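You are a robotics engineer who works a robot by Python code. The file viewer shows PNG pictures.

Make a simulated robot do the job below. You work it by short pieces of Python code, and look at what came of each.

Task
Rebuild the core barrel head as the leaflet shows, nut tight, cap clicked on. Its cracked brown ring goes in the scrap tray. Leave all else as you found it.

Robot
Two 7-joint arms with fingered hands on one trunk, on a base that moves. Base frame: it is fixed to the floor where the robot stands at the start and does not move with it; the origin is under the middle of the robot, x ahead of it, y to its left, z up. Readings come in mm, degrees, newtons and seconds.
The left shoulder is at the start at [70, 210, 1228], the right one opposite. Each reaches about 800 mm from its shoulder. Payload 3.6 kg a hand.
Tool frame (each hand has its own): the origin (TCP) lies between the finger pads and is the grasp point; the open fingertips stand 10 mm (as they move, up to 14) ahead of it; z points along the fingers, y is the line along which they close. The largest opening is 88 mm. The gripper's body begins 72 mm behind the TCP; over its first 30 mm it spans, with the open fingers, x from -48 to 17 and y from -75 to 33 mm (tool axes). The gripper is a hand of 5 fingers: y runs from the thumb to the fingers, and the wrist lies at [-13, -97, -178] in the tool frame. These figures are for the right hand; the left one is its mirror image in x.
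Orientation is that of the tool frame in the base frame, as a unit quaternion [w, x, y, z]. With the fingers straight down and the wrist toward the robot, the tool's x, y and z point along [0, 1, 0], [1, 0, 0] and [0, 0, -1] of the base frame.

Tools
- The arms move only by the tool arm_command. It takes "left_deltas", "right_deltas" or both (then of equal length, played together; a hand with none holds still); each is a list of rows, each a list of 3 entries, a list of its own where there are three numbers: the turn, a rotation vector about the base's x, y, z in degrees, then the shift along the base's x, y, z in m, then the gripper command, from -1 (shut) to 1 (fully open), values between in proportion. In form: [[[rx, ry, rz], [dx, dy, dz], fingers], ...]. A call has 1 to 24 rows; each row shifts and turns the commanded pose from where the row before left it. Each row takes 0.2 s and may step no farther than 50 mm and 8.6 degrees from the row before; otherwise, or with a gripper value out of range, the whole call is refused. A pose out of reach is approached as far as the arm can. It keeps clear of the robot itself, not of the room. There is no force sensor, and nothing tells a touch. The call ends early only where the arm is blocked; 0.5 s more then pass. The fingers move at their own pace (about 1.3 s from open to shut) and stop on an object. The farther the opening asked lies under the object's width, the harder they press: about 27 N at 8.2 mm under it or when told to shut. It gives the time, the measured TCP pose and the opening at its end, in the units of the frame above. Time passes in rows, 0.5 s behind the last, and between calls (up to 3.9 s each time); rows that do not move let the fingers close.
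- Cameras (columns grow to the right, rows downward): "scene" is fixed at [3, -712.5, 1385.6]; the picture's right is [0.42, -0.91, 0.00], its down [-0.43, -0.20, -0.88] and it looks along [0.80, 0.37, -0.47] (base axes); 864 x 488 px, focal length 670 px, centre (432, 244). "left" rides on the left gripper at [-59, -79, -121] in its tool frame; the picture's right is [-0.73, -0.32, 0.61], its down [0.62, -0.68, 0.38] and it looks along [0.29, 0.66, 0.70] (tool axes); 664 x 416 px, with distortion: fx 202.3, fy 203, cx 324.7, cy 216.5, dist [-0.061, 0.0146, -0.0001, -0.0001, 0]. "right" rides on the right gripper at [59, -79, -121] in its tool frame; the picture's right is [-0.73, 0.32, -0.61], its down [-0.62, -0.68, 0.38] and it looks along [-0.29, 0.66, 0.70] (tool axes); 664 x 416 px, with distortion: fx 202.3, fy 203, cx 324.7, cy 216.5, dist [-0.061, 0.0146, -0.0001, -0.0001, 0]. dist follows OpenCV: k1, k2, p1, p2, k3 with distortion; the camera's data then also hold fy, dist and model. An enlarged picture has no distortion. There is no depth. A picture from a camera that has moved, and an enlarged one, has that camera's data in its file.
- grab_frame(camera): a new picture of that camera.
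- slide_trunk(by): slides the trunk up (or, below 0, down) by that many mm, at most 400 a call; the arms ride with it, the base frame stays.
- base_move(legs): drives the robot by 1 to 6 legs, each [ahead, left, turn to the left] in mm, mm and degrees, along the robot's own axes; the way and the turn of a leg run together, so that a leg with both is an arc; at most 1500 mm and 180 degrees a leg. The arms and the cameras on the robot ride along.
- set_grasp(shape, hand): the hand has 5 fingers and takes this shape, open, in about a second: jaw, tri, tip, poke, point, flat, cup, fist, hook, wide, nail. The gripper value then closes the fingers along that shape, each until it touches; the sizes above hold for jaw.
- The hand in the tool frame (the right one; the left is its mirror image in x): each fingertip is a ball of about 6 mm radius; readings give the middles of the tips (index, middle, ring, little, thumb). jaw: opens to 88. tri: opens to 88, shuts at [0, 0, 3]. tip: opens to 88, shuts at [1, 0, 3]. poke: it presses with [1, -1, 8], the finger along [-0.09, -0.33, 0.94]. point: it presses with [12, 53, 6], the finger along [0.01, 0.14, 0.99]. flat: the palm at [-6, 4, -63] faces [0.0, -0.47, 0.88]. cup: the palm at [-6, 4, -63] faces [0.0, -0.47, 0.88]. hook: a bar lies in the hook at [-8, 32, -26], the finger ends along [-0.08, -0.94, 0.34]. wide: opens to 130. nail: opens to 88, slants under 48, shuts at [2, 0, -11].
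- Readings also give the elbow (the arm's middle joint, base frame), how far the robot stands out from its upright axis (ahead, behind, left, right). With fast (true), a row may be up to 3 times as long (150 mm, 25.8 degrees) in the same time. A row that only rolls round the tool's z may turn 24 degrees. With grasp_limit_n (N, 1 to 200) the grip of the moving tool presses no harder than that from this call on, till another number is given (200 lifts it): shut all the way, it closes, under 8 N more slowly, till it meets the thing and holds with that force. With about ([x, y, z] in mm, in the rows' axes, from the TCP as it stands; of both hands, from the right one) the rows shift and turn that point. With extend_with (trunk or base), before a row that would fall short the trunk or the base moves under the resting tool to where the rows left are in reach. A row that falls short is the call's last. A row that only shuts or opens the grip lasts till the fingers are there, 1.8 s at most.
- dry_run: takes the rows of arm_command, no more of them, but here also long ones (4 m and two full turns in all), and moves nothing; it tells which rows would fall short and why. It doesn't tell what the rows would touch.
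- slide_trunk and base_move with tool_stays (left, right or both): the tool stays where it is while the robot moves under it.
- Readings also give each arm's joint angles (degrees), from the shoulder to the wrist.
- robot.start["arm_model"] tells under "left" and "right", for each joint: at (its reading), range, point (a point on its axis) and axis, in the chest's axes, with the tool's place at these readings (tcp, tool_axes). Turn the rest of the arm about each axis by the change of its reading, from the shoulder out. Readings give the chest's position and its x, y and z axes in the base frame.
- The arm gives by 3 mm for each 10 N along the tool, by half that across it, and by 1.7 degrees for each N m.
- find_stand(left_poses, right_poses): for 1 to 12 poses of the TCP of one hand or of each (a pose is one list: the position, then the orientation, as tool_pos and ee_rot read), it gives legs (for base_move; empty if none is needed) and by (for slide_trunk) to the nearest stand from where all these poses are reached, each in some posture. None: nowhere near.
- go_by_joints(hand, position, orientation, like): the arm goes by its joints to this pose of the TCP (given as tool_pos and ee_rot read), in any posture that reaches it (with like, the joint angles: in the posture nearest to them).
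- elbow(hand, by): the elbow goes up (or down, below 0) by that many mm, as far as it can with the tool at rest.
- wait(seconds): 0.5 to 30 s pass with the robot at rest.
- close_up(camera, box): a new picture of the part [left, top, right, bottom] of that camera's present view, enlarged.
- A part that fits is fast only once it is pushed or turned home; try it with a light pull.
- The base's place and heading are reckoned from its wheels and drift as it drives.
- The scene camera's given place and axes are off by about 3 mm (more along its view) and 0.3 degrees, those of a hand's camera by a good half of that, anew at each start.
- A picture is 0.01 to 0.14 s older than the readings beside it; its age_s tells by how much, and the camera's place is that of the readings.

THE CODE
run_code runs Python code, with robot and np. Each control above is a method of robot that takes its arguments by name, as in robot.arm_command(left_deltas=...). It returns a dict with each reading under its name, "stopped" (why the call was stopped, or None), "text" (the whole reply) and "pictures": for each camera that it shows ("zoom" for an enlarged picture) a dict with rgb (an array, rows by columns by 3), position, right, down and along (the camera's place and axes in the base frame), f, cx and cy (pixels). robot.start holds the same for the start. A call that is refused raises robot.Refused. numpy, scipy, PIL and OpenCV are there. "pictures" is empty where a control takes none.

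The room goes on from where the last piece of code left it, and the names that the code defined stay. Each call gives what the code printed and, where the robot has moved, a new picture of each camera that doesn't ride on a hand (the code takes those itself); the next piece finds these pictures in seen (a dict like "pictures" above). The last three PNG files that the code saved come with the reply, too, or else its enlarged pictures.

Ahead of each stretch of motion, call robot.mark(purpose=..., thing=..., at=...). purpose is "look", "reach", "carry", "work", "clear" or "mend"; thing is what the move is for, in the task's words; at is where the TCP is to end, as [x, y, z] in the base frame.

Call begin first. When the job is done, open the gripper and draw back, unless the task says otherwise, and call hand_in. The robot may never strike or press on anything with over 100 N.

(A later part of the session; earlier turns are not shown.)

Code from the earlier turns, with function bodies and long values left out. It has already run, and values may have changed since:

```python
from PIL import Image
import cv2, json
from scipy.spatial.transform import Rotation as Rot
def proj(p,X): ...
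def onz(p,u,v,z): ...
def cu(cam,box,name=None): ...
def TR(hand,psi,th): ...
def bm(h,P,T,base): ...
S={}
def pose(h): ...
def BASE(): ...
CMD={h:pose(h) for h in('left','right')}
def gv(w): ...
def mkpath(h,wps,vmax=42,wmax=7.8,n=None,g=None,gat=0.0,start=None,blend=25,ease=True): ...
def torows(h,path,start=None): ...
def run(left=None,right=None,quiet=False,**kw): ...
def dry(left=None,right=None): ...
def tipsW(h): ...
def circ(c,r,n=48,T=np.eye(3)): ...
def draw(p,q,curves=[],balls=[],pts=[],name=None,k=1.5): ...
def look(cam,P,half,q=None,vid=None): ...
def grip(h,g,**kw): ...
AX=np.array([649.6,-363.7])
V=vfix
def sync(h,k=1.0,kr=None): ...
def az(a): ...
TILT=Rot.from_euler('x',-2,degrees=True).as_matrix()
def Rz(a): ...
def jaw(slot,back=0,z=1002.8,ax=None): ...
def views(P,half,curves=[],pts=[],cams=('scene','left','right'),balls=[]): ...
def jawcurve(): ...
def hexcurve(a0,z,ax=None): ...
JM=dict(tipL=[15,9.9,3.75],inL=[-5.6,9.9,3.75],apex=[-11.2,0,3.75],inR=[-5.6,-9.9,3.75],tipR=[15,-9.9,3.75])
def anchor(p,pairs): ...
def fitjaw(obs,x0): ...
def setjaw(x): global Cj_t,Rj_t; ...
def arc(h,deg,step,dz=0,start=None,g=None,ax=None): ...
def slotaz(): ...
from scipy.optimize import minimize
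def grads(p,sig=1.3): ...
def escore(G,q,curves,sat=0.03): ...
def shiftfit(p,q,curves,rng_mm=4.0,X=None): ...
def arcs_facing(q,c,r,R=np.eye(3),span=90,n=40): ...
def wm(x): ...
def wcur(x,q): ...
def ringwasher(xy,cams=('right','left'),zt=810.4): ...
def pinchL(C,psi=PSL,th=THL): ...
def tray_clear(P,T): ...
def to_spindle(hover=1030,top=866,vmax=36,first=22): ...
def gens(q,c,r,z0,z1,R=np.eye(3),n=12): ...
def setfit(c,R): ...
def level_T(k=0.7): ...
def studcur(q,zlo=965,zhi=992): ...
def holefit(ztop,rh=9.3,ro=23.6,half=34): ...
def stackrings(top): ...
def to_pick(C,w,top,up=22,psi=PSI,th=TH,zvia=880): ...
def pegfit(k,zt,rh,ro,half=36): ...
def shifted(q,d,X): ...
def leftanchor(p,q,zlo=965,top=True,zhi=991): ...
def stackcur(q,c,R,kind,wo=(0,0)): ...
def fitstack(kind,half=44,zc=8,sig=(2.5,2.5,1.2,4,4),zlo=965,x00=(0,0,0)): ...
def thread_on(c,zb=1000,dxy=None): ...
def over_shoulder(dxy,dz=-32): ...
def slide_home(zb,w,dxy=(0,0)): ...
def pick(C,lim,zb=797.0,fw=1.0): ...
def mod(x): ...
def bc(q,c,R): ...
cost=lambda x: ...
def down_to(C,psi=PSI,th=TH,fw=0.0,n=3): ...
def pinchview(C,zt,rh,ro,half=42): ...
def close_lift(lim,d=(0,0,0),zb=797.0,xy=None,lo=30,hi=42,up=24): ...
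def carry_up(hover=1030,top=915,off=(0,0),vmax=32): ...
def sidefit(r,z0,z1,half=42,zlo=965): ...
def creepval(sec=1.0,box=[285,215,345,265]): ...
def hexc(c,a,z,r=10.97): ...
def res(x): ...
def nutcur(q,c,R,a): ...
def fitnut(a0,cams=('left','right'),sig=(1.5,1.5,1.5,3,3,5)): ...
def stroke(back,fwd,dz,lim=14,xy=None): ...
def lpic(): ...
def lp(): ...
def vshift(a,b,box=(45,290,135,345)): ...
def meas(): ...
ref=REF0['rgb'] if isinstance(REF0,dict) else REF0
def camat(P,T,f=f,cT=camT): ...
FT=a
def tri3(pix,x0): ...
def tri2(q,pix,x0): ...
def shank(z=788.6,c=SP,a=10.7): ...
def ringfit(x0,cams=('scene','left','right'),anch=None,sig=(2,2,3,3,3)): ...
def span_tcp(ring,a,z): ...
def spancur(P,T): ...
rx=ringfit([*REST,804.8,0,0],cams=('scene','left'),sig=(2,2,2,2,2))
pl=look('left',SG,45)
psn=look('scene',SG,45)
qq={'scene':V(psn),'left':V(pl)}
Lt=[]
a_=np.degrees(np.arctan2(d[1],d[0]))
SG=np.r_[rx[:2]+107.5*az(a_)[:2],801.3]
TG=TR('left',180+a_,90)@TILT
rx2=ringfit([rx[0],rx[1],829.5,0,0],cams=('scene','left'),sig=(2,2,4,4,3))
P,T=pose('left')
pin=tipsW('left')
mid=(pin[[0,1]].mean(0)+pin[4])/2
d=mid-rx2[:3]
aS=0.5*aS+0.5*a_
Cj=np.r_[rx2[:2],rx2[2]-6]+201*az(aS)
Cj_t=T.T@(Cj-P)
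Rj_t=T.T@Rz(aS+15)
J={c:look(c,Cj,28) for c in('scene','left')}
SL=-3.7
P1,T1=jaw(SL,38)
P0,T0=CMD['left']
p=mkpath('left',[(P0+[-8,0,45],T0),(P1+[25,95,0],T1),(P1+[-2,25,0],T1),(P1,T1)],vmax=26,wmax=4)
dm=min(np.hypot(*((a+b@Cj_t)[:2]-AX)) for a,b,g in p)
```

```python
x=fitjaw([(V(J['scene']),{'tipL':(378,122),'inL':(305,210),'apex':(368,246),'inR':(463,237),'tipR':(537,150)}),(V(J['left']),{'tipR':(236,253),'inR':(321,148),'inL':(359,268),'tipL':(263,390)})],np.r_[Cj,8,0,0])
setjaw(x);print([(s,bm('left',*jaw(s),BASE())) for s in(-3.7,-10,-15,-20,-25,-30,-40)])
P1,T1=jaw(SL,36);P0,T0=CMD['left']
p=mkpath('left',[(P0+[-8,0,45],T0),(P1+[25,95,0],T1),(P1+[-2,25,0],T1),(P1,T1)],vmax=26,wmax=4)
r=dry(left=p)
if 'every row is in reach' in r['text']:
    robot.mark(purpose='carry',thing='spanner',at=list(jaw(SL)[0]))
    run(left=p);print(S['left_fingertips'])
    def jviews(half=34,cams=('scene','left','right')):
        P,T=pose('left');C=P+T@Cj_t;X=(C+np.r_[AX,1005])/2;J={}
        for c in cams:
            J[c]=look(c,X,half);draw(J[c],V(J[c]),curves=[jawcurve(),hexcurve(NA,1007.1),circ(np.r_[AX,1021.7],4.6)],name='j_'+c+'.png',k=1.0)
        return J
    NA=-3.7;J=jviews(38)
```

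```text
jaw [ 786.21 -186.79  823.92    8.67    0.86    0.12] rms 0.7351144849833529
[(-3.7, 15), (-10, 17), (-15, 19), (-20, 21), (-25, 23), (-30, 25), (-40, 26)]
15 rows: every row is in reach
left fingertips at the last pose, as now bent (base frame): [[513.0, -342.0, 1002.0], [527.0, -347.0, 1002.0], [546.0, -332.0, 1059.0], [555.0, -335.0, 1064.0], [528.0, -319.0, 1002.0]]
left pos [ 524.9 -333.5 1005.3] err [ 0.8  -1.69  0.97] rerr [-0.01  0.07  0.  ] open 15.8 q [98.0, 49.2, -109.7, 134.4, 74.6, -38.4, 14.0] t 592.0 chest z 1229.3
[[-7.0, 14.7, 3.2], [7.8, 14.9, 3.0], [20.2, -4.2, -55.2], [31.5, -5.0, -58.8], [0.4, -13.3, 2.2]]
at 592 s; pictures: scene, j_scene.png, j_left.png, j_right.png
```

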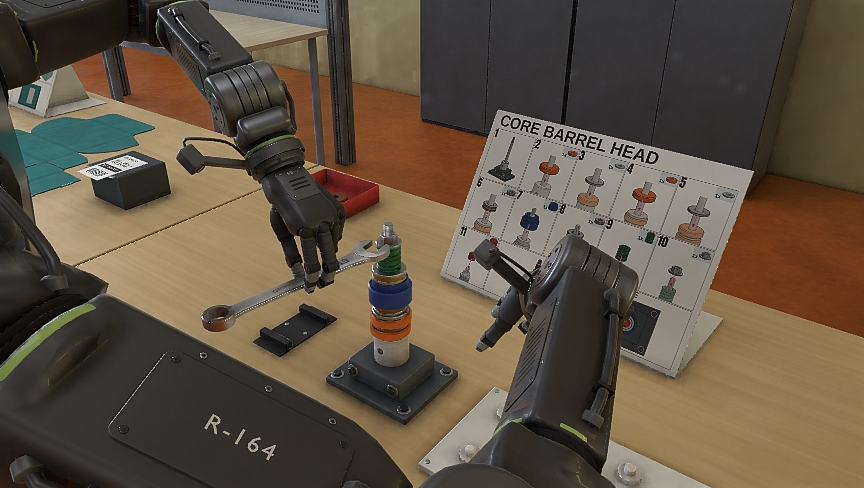

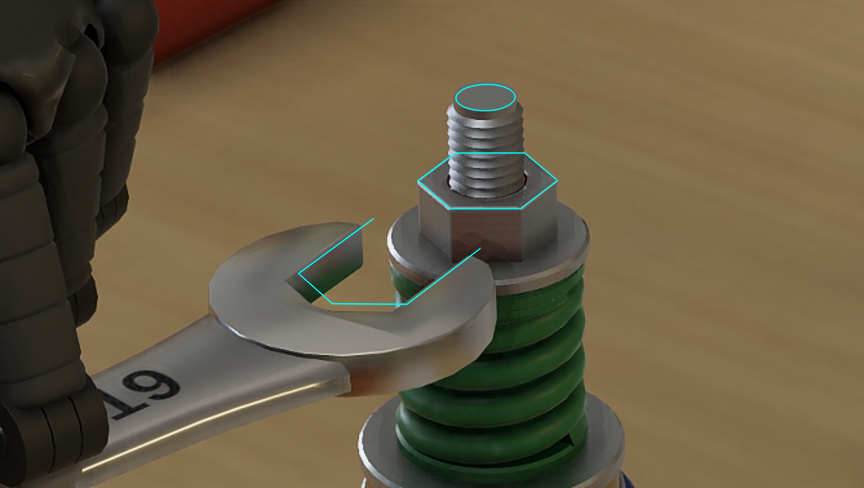

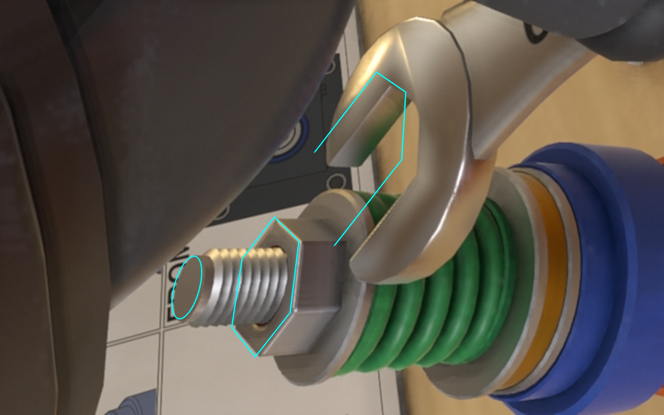

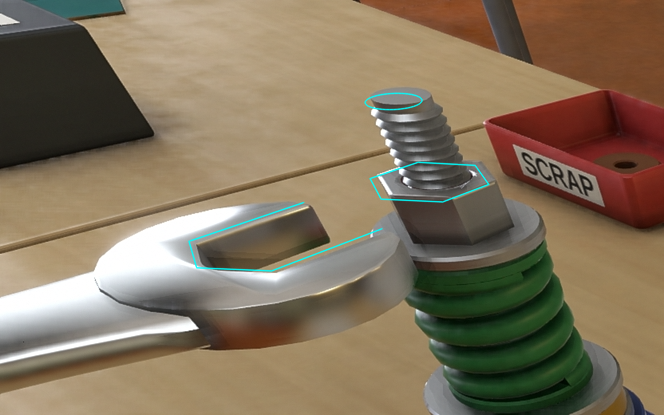

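```python
qs_=V(J['scene']);ql_=V(J['left']);qr_=anchor(J['right'],[(np.r_[AX,1021.7],(401,98))])
P,T=pose('left');C=P+T@Cj_t
x=fitjaw([(qs_,{'tipL':(361,224),'inL':(287,281),'apex':(322,311),'inR':(395,311),'tipR':(472,258)}),(ql_,{'tipR':(331,166),'inR':(390,87),'inL':(418,171),'tipL':(353,258)}),(qr_,{'tipL':(311,207),'inL':(198,246),'inR':(272,271),'tipR':(372,236)})],np.r_[C,-3.7,0,0])
d=np.r_[AX,1002.8]-x[:3];print('to nut: along',d@az(x[3]),'side',d@az(x[3]+90),'up',d[2],'model was',C)
```

```text
jaw [ 614.57 -360.39 1001.49   -4.47    0.45   -2.01] rms 0.8794517255053957
to nut: along 35.181705365473405 side -0.570730954623095 up 1.3113182505028362 model was [ 614.48 -363.06 1003.66]
at 592 s; pictures: none, as the robot has not moved
```

```python
setjaw(x);P,T=CMD['left'];Pm,Tm=pose('left')
Rc=Rz(0.6);Cc=P+T@Cj_t   # commanded jaw place
T1=Rc@T;dC=np.r_[AX,1002.7]-x[:3]
u=az(-3.8);end=Cc+dC-1.5*u
pts=[end-u*b for b in(29,24,19,14,9,4.5,1.5,0)]
robot.mark(purpose='work',thing='nut',at=list(end-T1@Cj_t))
run(left=[(c_-T1@Cj_t,T1,-1) for c_ in pts]);print(S['left_fingertips'])
J=jviews(30)
```

```text
left pos [ 558.  -334.6 1005.6] err [0.64 1.36 0.06] rerr [ 0.1   0.06 -0.12] open 15.7 q [100.4, 50.8, -110.8, 129.1, 84.7, -37.1, 3.0] t 594.0 chest z 1225.3
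[[-7.0, 12.9, 3.5], [7.8, 14.9, 3.0], [20.2, -4.2, -55.2], [31.5, -5.0, -58.8], [0.4, -13.3, 2.2]]
at 594 s; pictures: scene, j_scene.png, j_left.png, j_right.png
```

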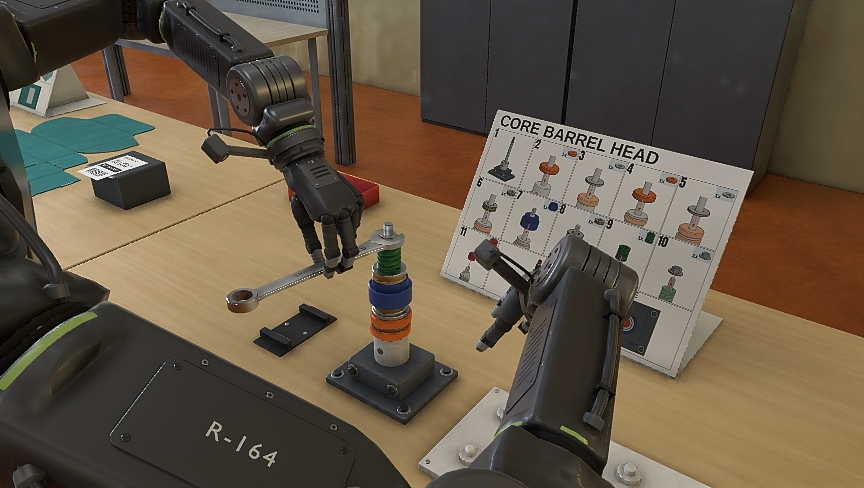

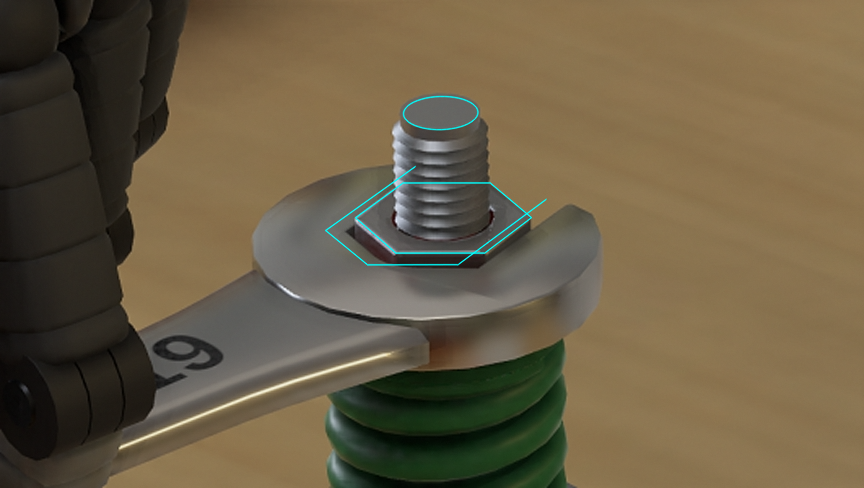

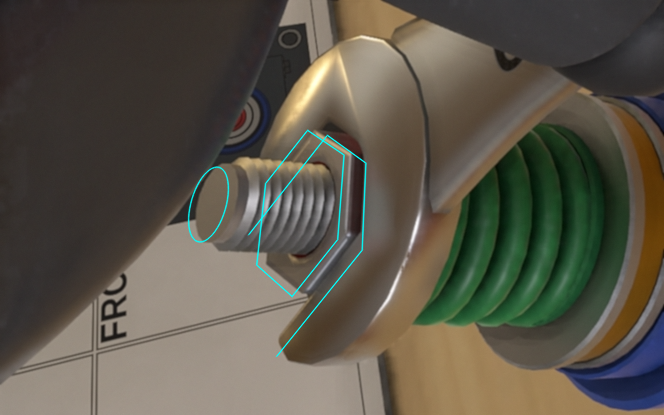

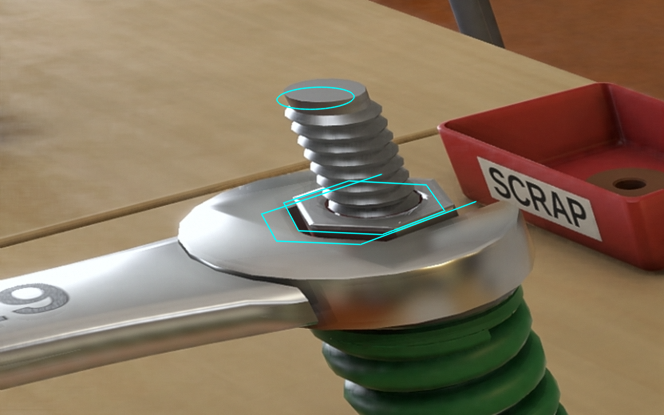

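```python
def nutangle(name='w.png',lo=-50,hi=5):
    p=cu('scene',[364,214,412,262]);q=V(p);G=grads(p);best=[]
    for a in np.arange(lo,hi,0.5):
        H=hexcurve(a,1006.9);cur=[np.linspace(H[k],H[k+1],14) for k in range(6)]
        best.append((max(escore(G,shifted(q,(dx,dy),np.r_[AX,1007]),cur) for dx in(-0.3,0,0.3) for dy in(-0.3,0,0.3)),a))
    s,a=max(best);draw(p,q,curves=[hexcurve(a,1006.9)],name=name,k=1.0);return a,round(s,2),p
def ringpos():
    P,T=pose('left');R=T@Rj_t;C=P+T@Cj_t;g=C-201*(R@az(-15))+[0,0,6]
    p=look('scene',g,30);q=V(p);r,d,s=shiftfit(p,q,[circ(g,14.7,60),circ(g,10.7,60)],12,g);X=onz(q,*proj(r,g)[0],g[2]);return np.degrees(np.arctan2(*(AX-X[:2])[[1,0]]))+15,round(s,2)
print('before',nutangle(lo=-35,hi=20)[:2],ringpos(),slotaz())
run(left=arc('left',-12,3));print(S['left_fingertips'])
print('after',nutangle(lo=-35,hi=20)[:2],ringpos(),slotaz())
J=jviews(30,('left','right'))
```

```text
before (np.float64(-2.5), np.float64(0.69)) (np.float64(-5.215019138787969), np.float64(0.76)) -3.993847776851525
left pos [ 564.1 -318.6 1004.6] err [-1.04 -1.21 -0.94] rerr [-0.25  0.05  0.11] open 15.7 q [98.1, 53.6, -109.2, 125.7, 101.4, -39.6, -24.4] t 595.2 chest z 1229.9
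[[-7.3, 13.7, 3.4], [7.8, 14.9, 3.0], [20.2, -4.2, -55.2], [31.5, -5.0, -58.8], [0.4, -13.3, 2.2]]
after (np.float64(-12.5), np.float64(0.68)) (np.float64(-16.182583308487466), np.float64(0.75)) -15.761496172724442
at 595 s; pictures: scene, w.png, j_left.png, j_right.png
```

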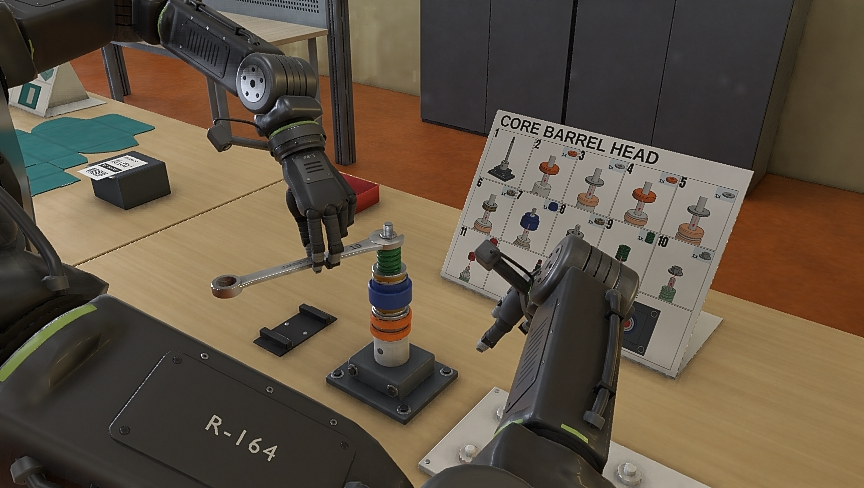

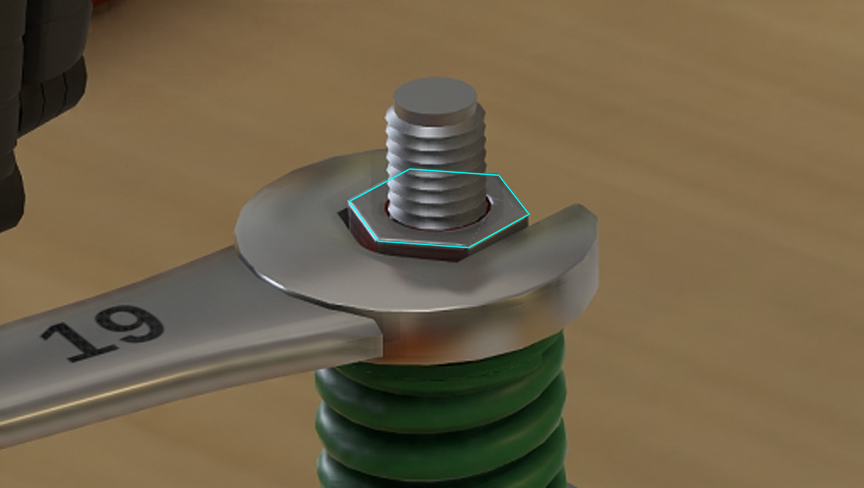

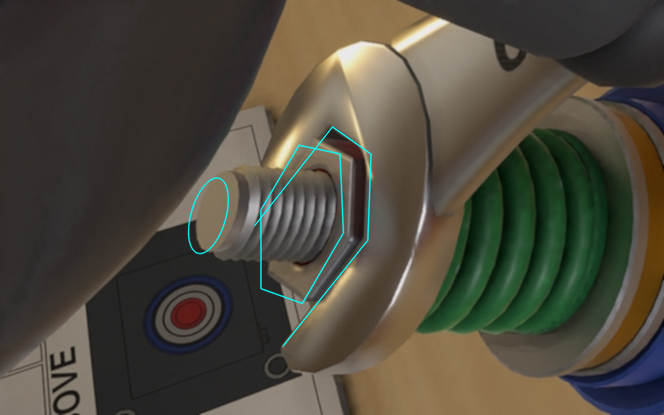

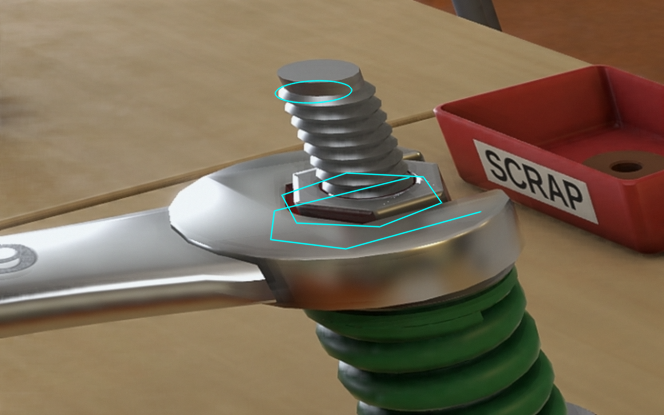

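```python
LOG=[]
def tstep(deg):
    run(left=arc('left',deg,2.5),quiet=True)
    P,T=pose('left');cmd=CMD['left'][1]@Rj_t;cs=np.degrees(np.arctan2(cmd[1,0],cmd[0,0]));rp=ringpos();na=nutangle(lo=cs-15,hi=cs+25)
    print('cmd slot',round(cs,1),'hand',round(slotaz(),1),'spanner',round(rp[0],1),rp[1],'nut',na[0].round(1),na[1],'tips',[S['left_fingertips'][i] for i in(0,1,4)],'err',(P-CMD['left'][0]).round(1));LOG.append((cs,rp[0],na[0]));return rp[0]-cs,na[0]
n0=-12.5
for i in range(3):
    lag,n1=tstep(-6)
    if lag>1.5 or n0-n1<3.5: break
    n0=n1
J=jviews(30,('left','right'))
```

```text
cmd slot -21.9 hand -21.9 spanner -22.4 0.73 nut -18.4 0.67 tips [[-7.3, 13.7, 3.4], [7.8, 14.9, 3.0], [-0.7, -13.6, 1.3]] err [-0.4 -0.8  0.1]
cmd slot -27.9 hand -27.9 spanner -28.1 0.75 nut -24.4 0.67 tips [[-7.3, 13.7, 3.4], [7.8, 14.9, 3.0], [-0.7, -13.6, 1.3]] err [ 0.3 -1.5  0.5]
cmd slot -33.9 hand -33.7 spanner -33.4 0.74 nut -29.4 0.65 tips [[-7.3, 13.7, 3.4], [6.0, 14.6, 3.0], [-0.7, -13.6, 1.3]] err [-0.9 -1.8  1.5]
at 598 s; pictures: scene, w.png, j_left.png, j_right.png
```

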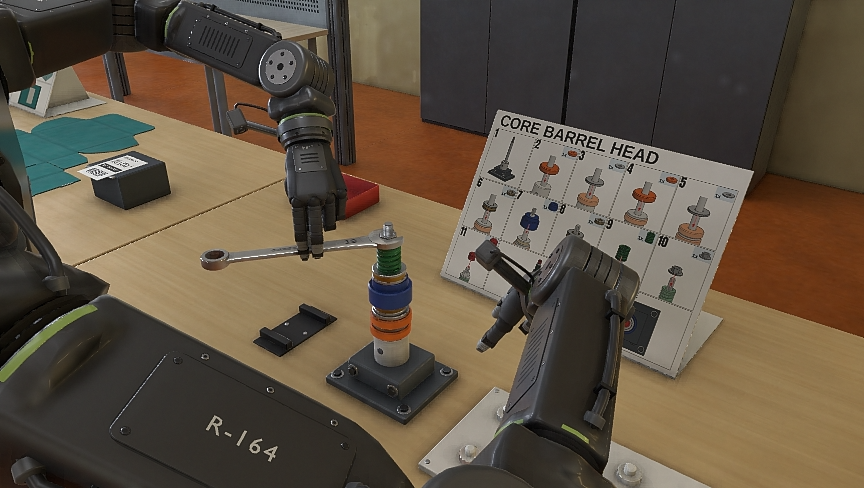

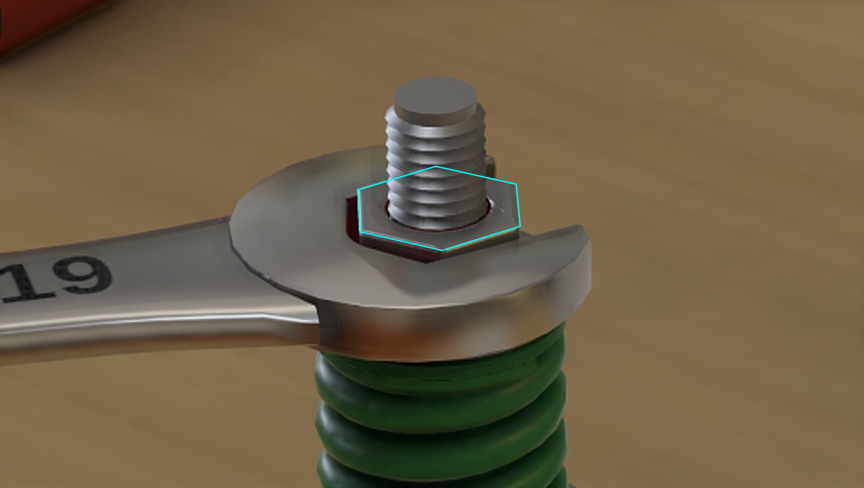

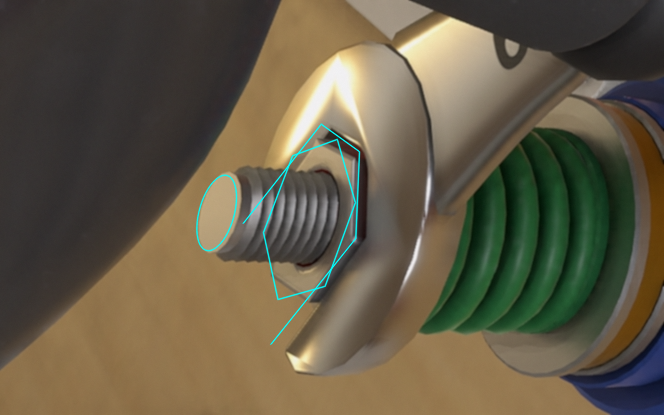

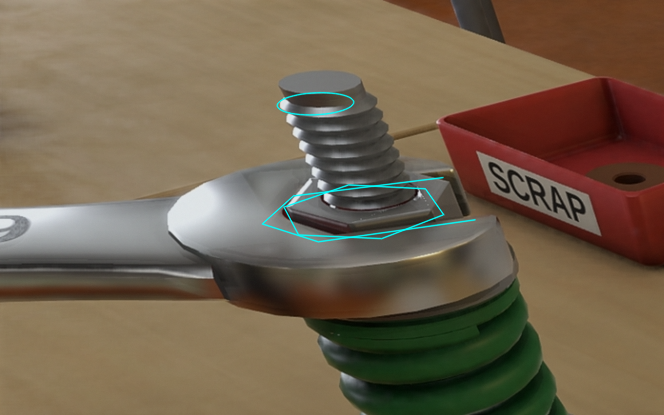

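```python
print([(s,bm('left',*jaw(s),BASE())) for s in(-40,-50,-60,-70,-80,-90)],S['left_joint angles'])
r=robot.dry_run(left_deltas=torows('left',arc('left',-45,3)));print(r['text'][:300])
n0=-29.4
for i in range(3):
    lag,n1=tstep(-5)
    if lag>2.0 or n0-n1<2.5: break
    n0=n1
J=jviews(30,('left','right'))
```

```text
[(-40, 27), (-50, 23), (-60, 17), (-70, 11), (-80, 5), (-90, 1)] [93.0, 55.4, -102.8, 118.5, 118.0, -53.1, -55.8]
every row is in reach
left fingertips at the last pose, as now bent (base frame): [[639.0, -259.0, 1003.0], [638.0, -273.0, 1003.0], [657.0, -288.0, 1061.0], [657.0, -298.0, 1065.0], [665.0, -267.0, 1003.0]]
cmd slot -38.9 hand -38.7 spanner -39.1 0.74 nut -32.9 0.63 tips [[-7.3, 13.7, 3.4], [6.0, 14.6, 3.0], [0.2, -13.8, 2.2]] err [0.1 0.5 0.9]
cmd slot -43.9 hand -43.9 spanner -44.3 0.75 nut -39.9 0.6 tips [[-7.3, 13.7, 3.4], [6.0, 14.6, 3.0], [0.2, -13.8, 2.2]] err [-1.  -0.7 -0.2]
cmd slot -48.9 hand -48.7 spanner -48.9 0.71 nut -45.4 0.61 tips [[-7.3, 13.7, 3.4], [6.0, 14.6, 3.0], [0.2, -13.8, 2.2]] err [-0.9 -1.   0.8]
at 601 s; pictures: scene, w.png, j_left.png, j_right.png
```

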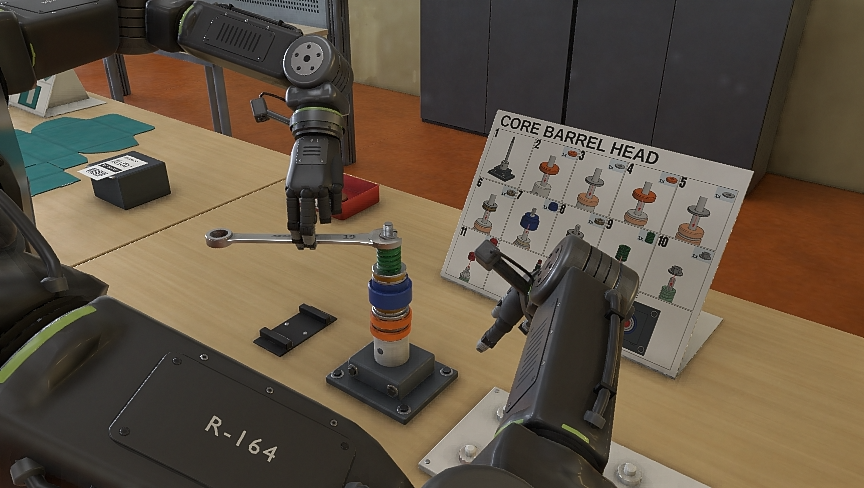

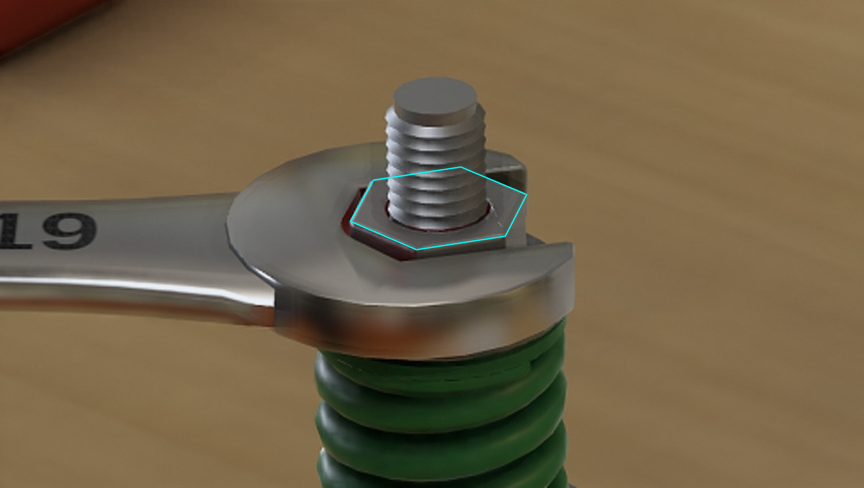

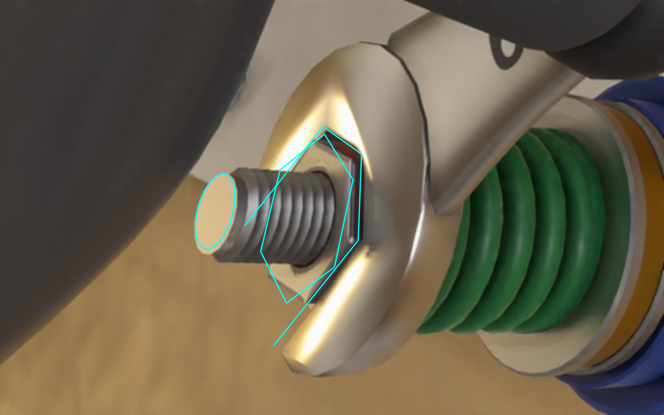

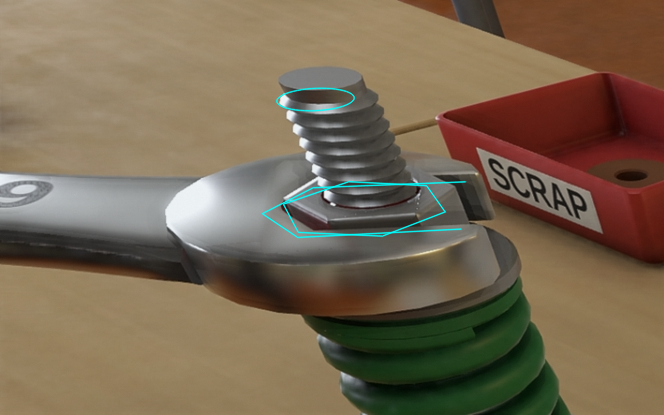

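```python
def hexz(a):
    p=cu('scene',[364,214,412,262]);q=V(p);G=grads(p);best=[]
    st=[circ(np.r_[AX,1021.7],4.7)];r,d,s=shiftfit(p,q,st,0.6,np.r_[AX,1021.7])
    for z in np.arange(1005.5,1008,0.05):
        H=hexcurve(a,z);best.append((escore(G,q,[np.linspace(H[k],H[k+1],14) for k in range(6)]),z))
    return round(max(best)[1],2)
def hexz_img(p,a):
    q=V(p);G=grads(p);best=[]
    for z in np.arange(1005.5,1008,0.05):
        H=hexcurve(a,z);best.append((escore(G,q,[np.linspace(H[k],H[k+1],14) for k in range(6)]),z))
    return round(max(best)[1],2)
print('finger-tight',hexz_img(FT,-2.8),'now',hexz(-45.4))
n0=-45.4
for i in range(4):
    lag,n1=tstep(-6.5);print(hexz(n1))
    if lag>2.0 or n0-n1<3: break
    n0=n1
J=jviews(30,('left','right'))
```

```text
finger-tight 1007.35 now 1006.9
cmd slot -55.4 hand -55.5 spanner -55.6 0.77 nut -50.4 0.59 tips [[-7.3, 13.7, 3.4], [6.0, 14.6, 3.0], [-1.2, -12.8, 1.3]] err [-1.1 -0.2 -1. ]
1007.2
cmd slot -61.9 hand -62.0 spanner -60.8 0.73 nut -56.9 0.66 tips [[-7.3, 13.7, 3.4], [6.0, 14.6, 3.0], [-1.2, -12.8, 1.3]] err [-1.2 -1.4  1.7]
1006.4
cmd slot -68.4 hand -68.3 spanner -68.0 0.73 nut -63.9 0.65 tips [[-7.3, 13.7, 3.4], [6.0, 14.6, 3.0], [-1.2, -12.8, 1.3]] err [-1. -1. -0.]
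1006.4
cmd slot -74.9 hand -74.6 spanner -74.0 0.74 nut -70.4 0.66 tips [[-7.3, 13.7, 3.4], [6.0, 14.6, 3.0], [-1.2, -12.8, 1.3]] err [-1.6 -0.6  0.1]
1006.85
at 606 s; pictures: scene, w.png, j_left.png, j_right.png
```

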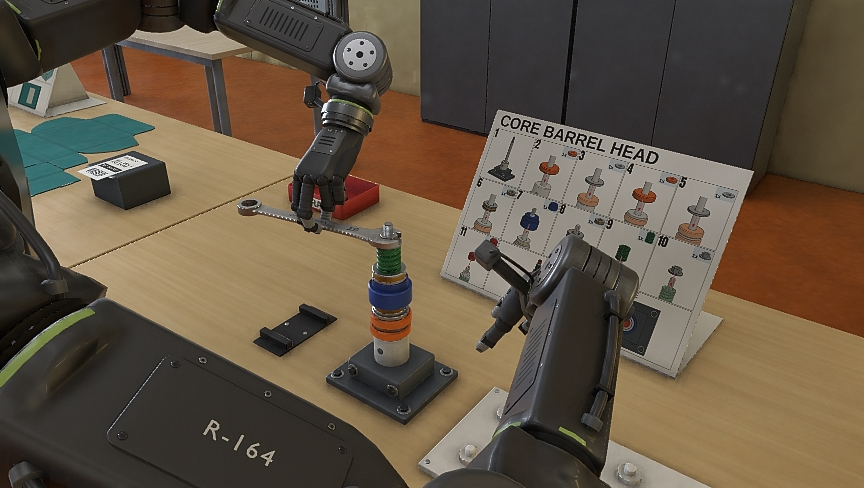

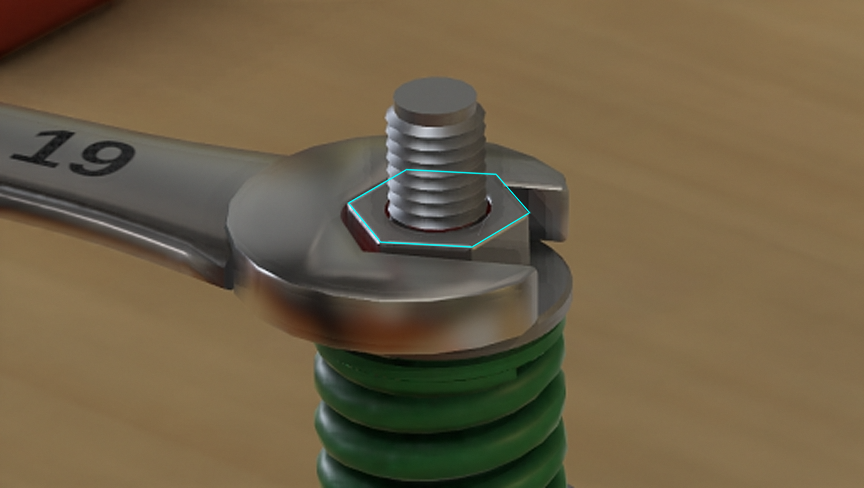

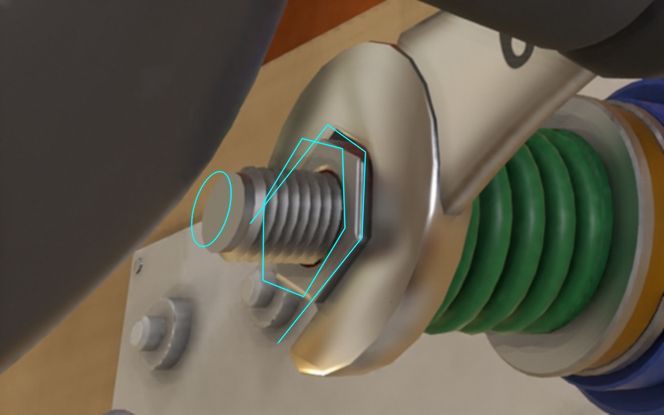

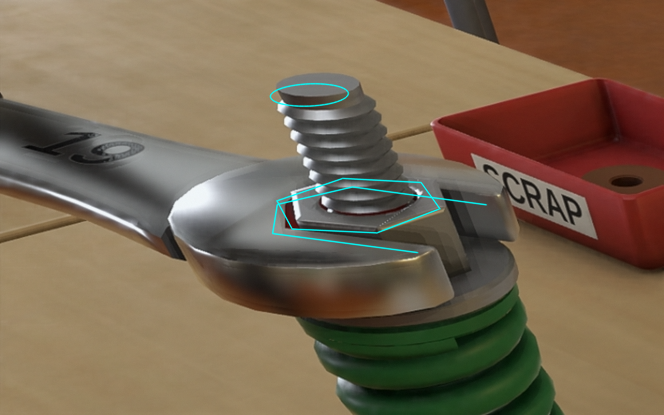

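```python
now=cu('scene',[364,214,412,262])
print('hex top',vshift(ref,now['rgb'],(395,228,470,250)),'spring',vshift(ref,now['rgb'],(330,400,560,480)),'FT spring',vshift(ref,FT['rgb'],(330,400,560,480)))
Image.fromarray(np.hstack([cv2.resize(np.ascontiguousarray(x[150:470,290:590]),None,fx=1.6,fy=1.6,interpolation=cv2.INTER_CUBIC) for x in(ref,FT['rgb'],now['rgb'])])).save('w.png')
a=cu('scene',[360,240,420,345],'s.png')
print(LOG)
```

```text
hex top (np.float32(0.8659181), np.float64(1.5)) spring (np.float32(0.7793779), np.float64(1.75)) FT spring (np.float32(0.83843803), np.float64(2.75))
[(np.float64(-21.870227853745416), np.float64(-22.392383678027734), np.float64(-18.37022785374542)), (np.float64(-27.870227853745416), np.float64(-28.11539714031221), np.float64(-24.37022785374542)), (np.float64(-33.87022785374542), np.float64(-33.401284520327714), np.float64(-29.37022785374542)), (np.float64(-38.87022785374542), np.float64(-39.122174979356664), np.float64(-32.87022785374542)), (np.float64(-43.87022785374542), np.float64(-44.27907462335428), np.float64(-39.87022785374542)), (np.float64(-48.87022785374542), np.float64(-48.937870044526285), np.float64(-45.37022785374542)), (np.float64(-55.37022785374542), np.float64(-55.61784024319559), np.float64(-50.37022785374542)), (np.float64(-61.87022785374542), np.float64(-60.76416343860089), np.float64(-56.87022785374542)), (np.float64(-68.37022785374542), np.float64(-68.03482684894726), np.float64(-63.87022785374542)), (np.float64(-74.8702278537454), np.float64(-73.9597535870119), np.float64(-70.3702278537454))]
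at 606 s; pictures: w.png, s.png
```

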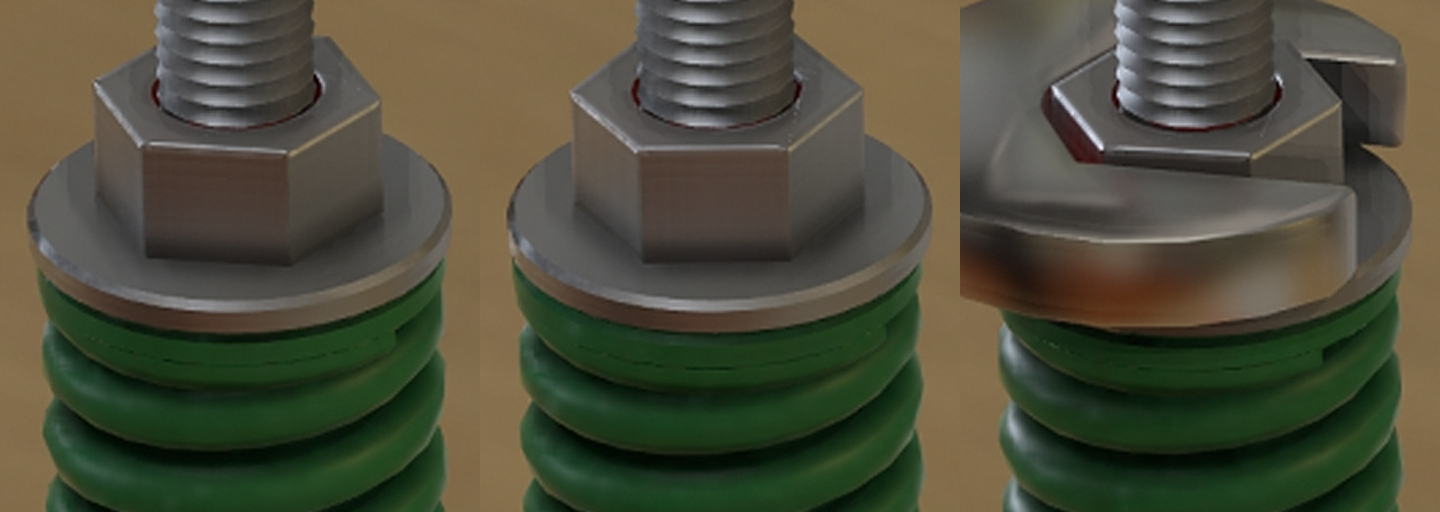

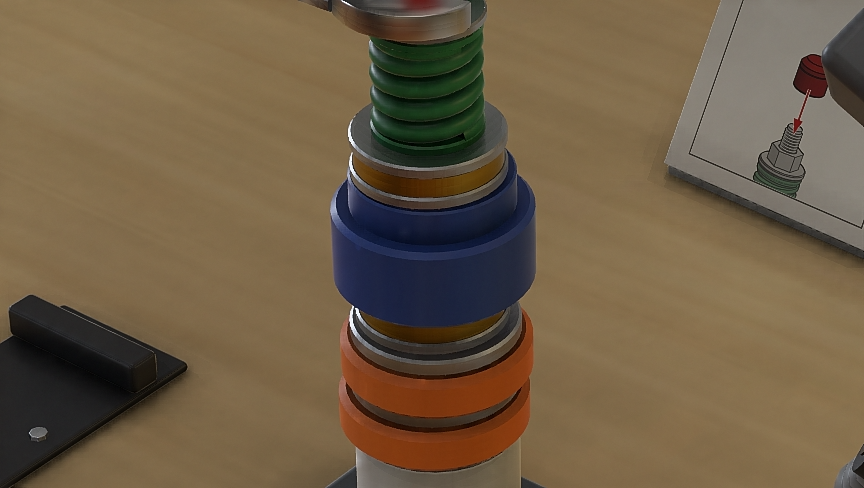

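```python
p=arc('left',4.5,2.3);P,T=p[-1][:2];u=az(-70.4)
p+=[(P-u*b,T,-1) for b in(4,11,19,27,33)];e=p[-1]
p+=arc('left',60,7.5,start=e[:2]);r=dry(left=p)
if 'every row is in reach' in r['text']:
    robot.mark(purpose='work',thing='nut',at=list(jaw(-10.4)[0]))
    run(left=p);print(S['left_fingertips'],slotaz())
    NA,s_,pp=nutangle(lo=-40,hi=20);print(NA,s_)
    J=jviews(38)
```

```text
15 rows: every row is in reach
left fingertips at the last pose, as now bent (base frame): [[516.0, -329.0, 1003.0], [529.0, -335.0, 1003.0], [550.0, -323.0, 1061.0], [559.0, -326.0, 1065.0], [533.0, -307.0, 1003.0]]
left pos [ 529.1 -319.8 1006.7] err [ 0.47 -0.06  1.16] rerr [-0.    0.08 -0.17] open 14.9 q [113.6, 46.3, -126.6, 133.2, 88.8, -26.2, -0.2] t 609.2 chest z 1228.0
[[-9.0, 11.8, 2.6], [6.5, 12.8, 1.1], [20.2, -4.2, -55.2], [31.5, -5.0, -58.8], [-0.9, -13.5, 3.5]] -10.535388780854069
-10.5 0.64
at 609 s; pictures: scene, j_scene.png, j_left.png, j_right.png
```

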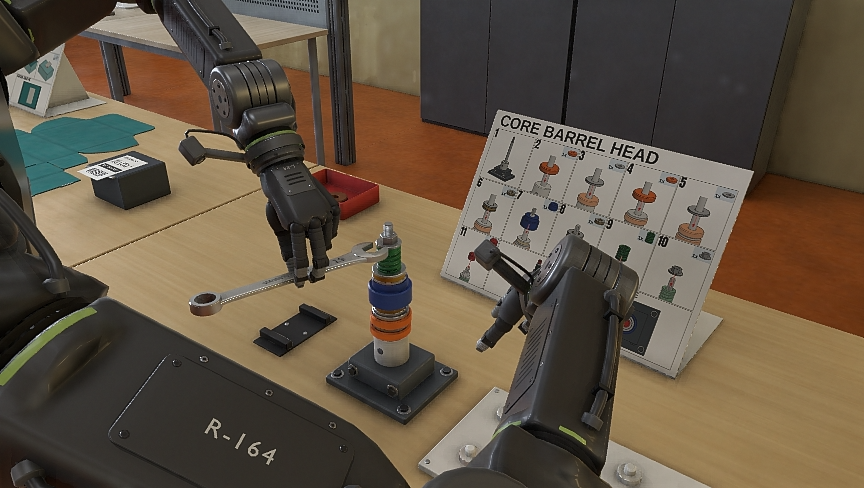

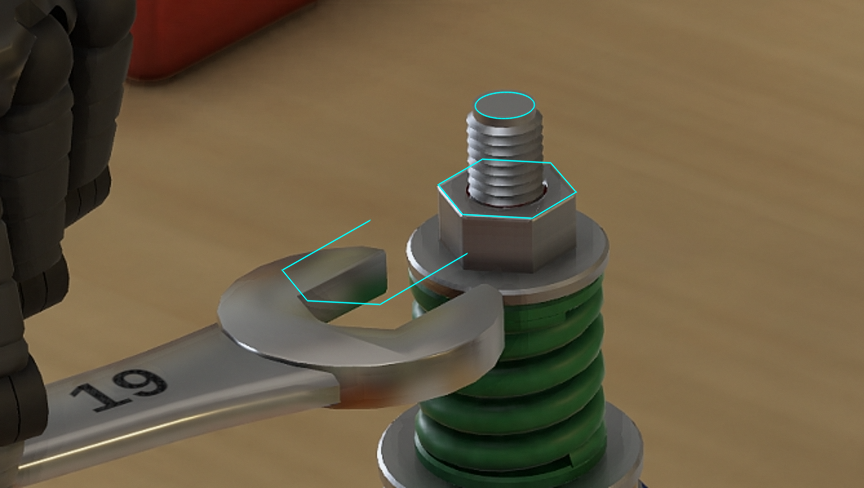

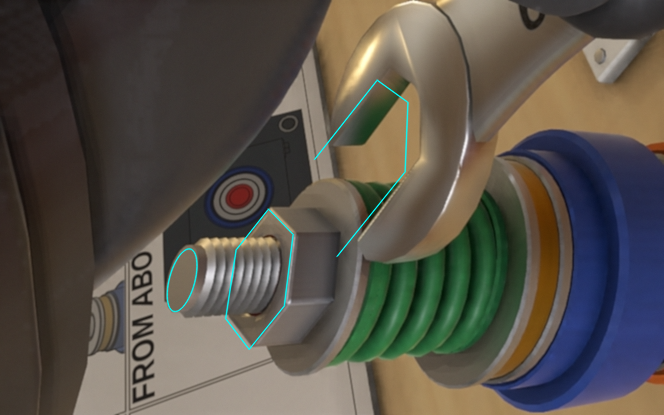

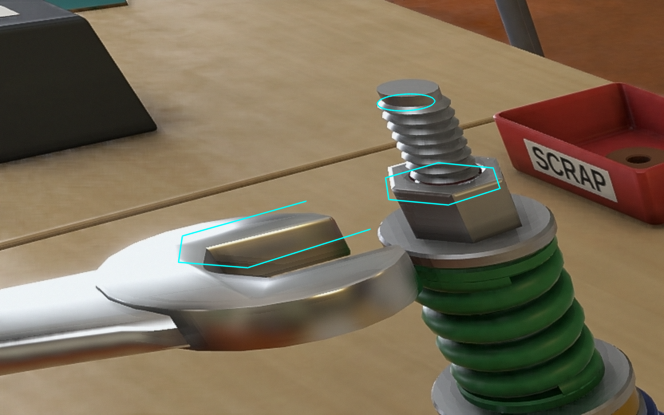

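```python
def jawedges(x):
    R=Rot.from_euler('ZYX',x[3:],degrees=True).as_matrix();Pp=[x[:3]+R@np.array(JM[k]) for k in('tipL','inL','apex','inR','tipR')]
    return [np.linspace(Pp[i],Pp[i+1],n) for i,n in enumerate((24,12,12,24))]
qs_=V(J['scene']);ql_=V(J['left']);qr_=anchor(J['right'],[(np.r_[AX,1021.7],(408,89))])
P,T=pose('left');C=P+T@Cj_t
x=fitjaw([(qs_,{'tipL':(385,252),'inL':(300,293),'inR':(397,329),'tipR':(483,286)}),(ql_,{'tipR':(333,144),'inL':(423,160),'tipL':(360,240)}),(qr_,{'tipL':(330,217),'inL':(205,250),'inR':(270,278)})],np.r_[C,-10,0,0])
for c,q in(('scene',qs_),('left',ql_),('right',qr_)): draw(J[c],q,curves=jawedges(x),name='j_'+c+'.png',k=1.0)
d=np.r_[AX,1002.5]-x[:3];print('to nut: along',d@az(x[3]),'side',d@az(x[3]+90),'up',d[2],'model was',C)
g=x[:3]-201*az(x[3]-15)+[0,0,8];rx3=ringfit([*g,0,0],cams=('scene','left'),sig=(3,3,5,5,3))
dd=x[:3]-(rx3[:3]-[0,0,6]);print('axis az',np.degrees(np.arctan2(dd[1],dd[0])),'pitch',np.degrees(np.arcsin(dd[2]/np.linalg.norm(dd))),np.linalg.norm(dd))
a=cu('left',[280,190,380,270],'l.png')
```

```text
jaw [ 614.42 -358.8   999.04  -10.89    3.37   -2.61] rms 0.3899313899707548
to nut: along 35.468947732442054 side 1.8355878742357705 up 3.4619614658175806 model was [ 615.42 -356.02 1002.88]
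ring [ 433.24 -271.52 1013.85   -1.2     3.82] 1.24
axis az -25.72091503649876 pitch -2.5087418066084113 201.30379383251937
at 609 s; pictures: j_right.png, w.png, l.png
```

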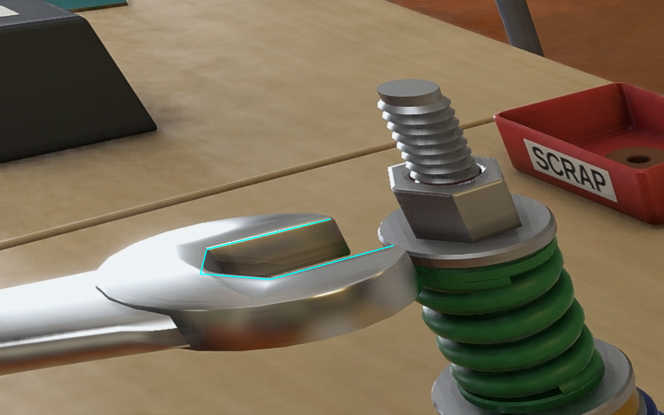

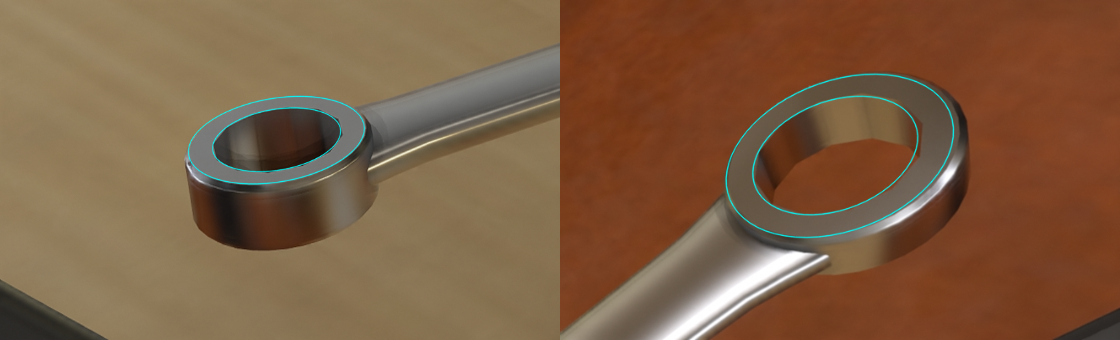

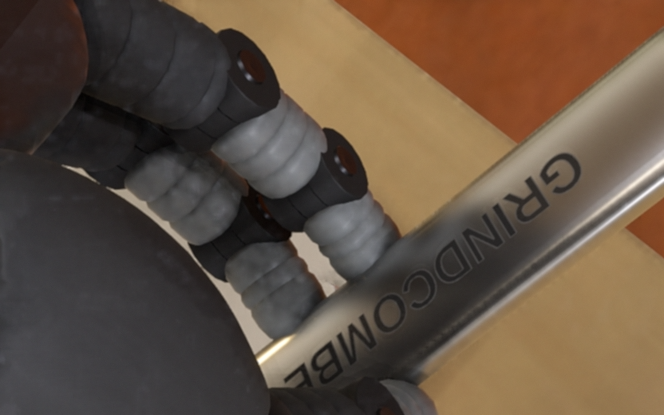

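```python
Pm,Tm=pose('left');Rj=Rot.from_euler('ZYX',[-10.8,2.7,-1.5],degrees=True).as_matrix();Cj_t=Tm.T@(x[:3]-Pm);Rj_t=Tm.T@Rj
P,T=CMD['left'];eP=Pm-P
P1,T1=jaw(-10.5,29,1002.6);P1=P1-0.5*eP
run(left=mkpath('left',[(P1+az(-10.5)*-4,T1),(P1,T1)],n=3));print(S['left_fingertips'])
J=jviews(34)
def autojaw(J,sig=(1,1,1,1,1,1)):
    P,T=pose('left');C=P+T@Cj_t;e=Rot.from_matrix(T@Rj_t).as_euler('ZYX',degrees=True);x0=np.r_[C,e];data=[]
    for c in J:
        p=J[c];q=V(p);H=hexcurve(NA,1006.9);cur=[circ(np.r_[AX,1021.7],4.8)]+[np.linspace(H[k],H[k+1],8) for k in range(6)]
        q,d,s=shiftfit(p,q,cur,4,np.r_[AX,1012]);print(c,d,round(s,2));data.append((p,q,grads(p),cur))
    cost=lambda x:-sum(escore(G,q,jawedges(x)) for p,q,G,_ in data)+0.004*((x[3:]-x0[3:])**2).sum()
    rng=np.random.default_rng(1);X0=x0+rng.normal(size=(2000,6))*sig;cs=np.array([cost(x) for x in X0]);best=None
    for a in X0[np.argsort(cs)[:8]]:
        s=minimize(cost,a,method='Nelder-Mead',options=dict(xatol=.03,fatol=1e-4,maxfev=600,initial_simplex=a+np.r_[np.zeros((1,6)),np.diag([.4,.4,.4,1,1,1])]))
        if best is None or s.fun<best.fun: best=s
    x=best.x
    for p,q,G,cur in data: draw(p,q,curves=jawedges(x)+cur,name='j_'+p['cam']+'.png',k=1.0)
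    d=np.r_[AX,1002.5]-x[:3];print(x,round(-best.fun,2),'to nut: along',round(d@az(NA),1),'side',round(d@az(NA+90),1),'up',round(d[2],1));return x
x=autojaw(J,(1.3,1.3,1.3,1,1,1))
```

```text
left pos [ 536.7 -319.8 1006.1] err [1.65 0.08 0.14] rerr [-0.07  0.25 -0.22] open 15.1 q [114.6, 45.6, -126.9, 133.4, 85.6, -27.9, 2.4] t 610.2 chest z 1228.0
[[-6.4, 12.7, 3.6], [6.5, 12.8, 1.1], [20.2, -4.2, -55.2], [31.5, -5.0, -58.8], [-0.9, -13.5, 3.5]]
scene [-0.1  -0.16] 0.65
left [-0.03  0.93] 0.7
right [ 0.38 -2.79] 0.58
[ 623.11 -354.47 1002.53   -8.56    0.73   -0.74] 2.07 to nut: along 27.7 side -4.2 up -0.0
at 610 s; pictures: scene, j_scene.png, j_left.png, j_right.png
```

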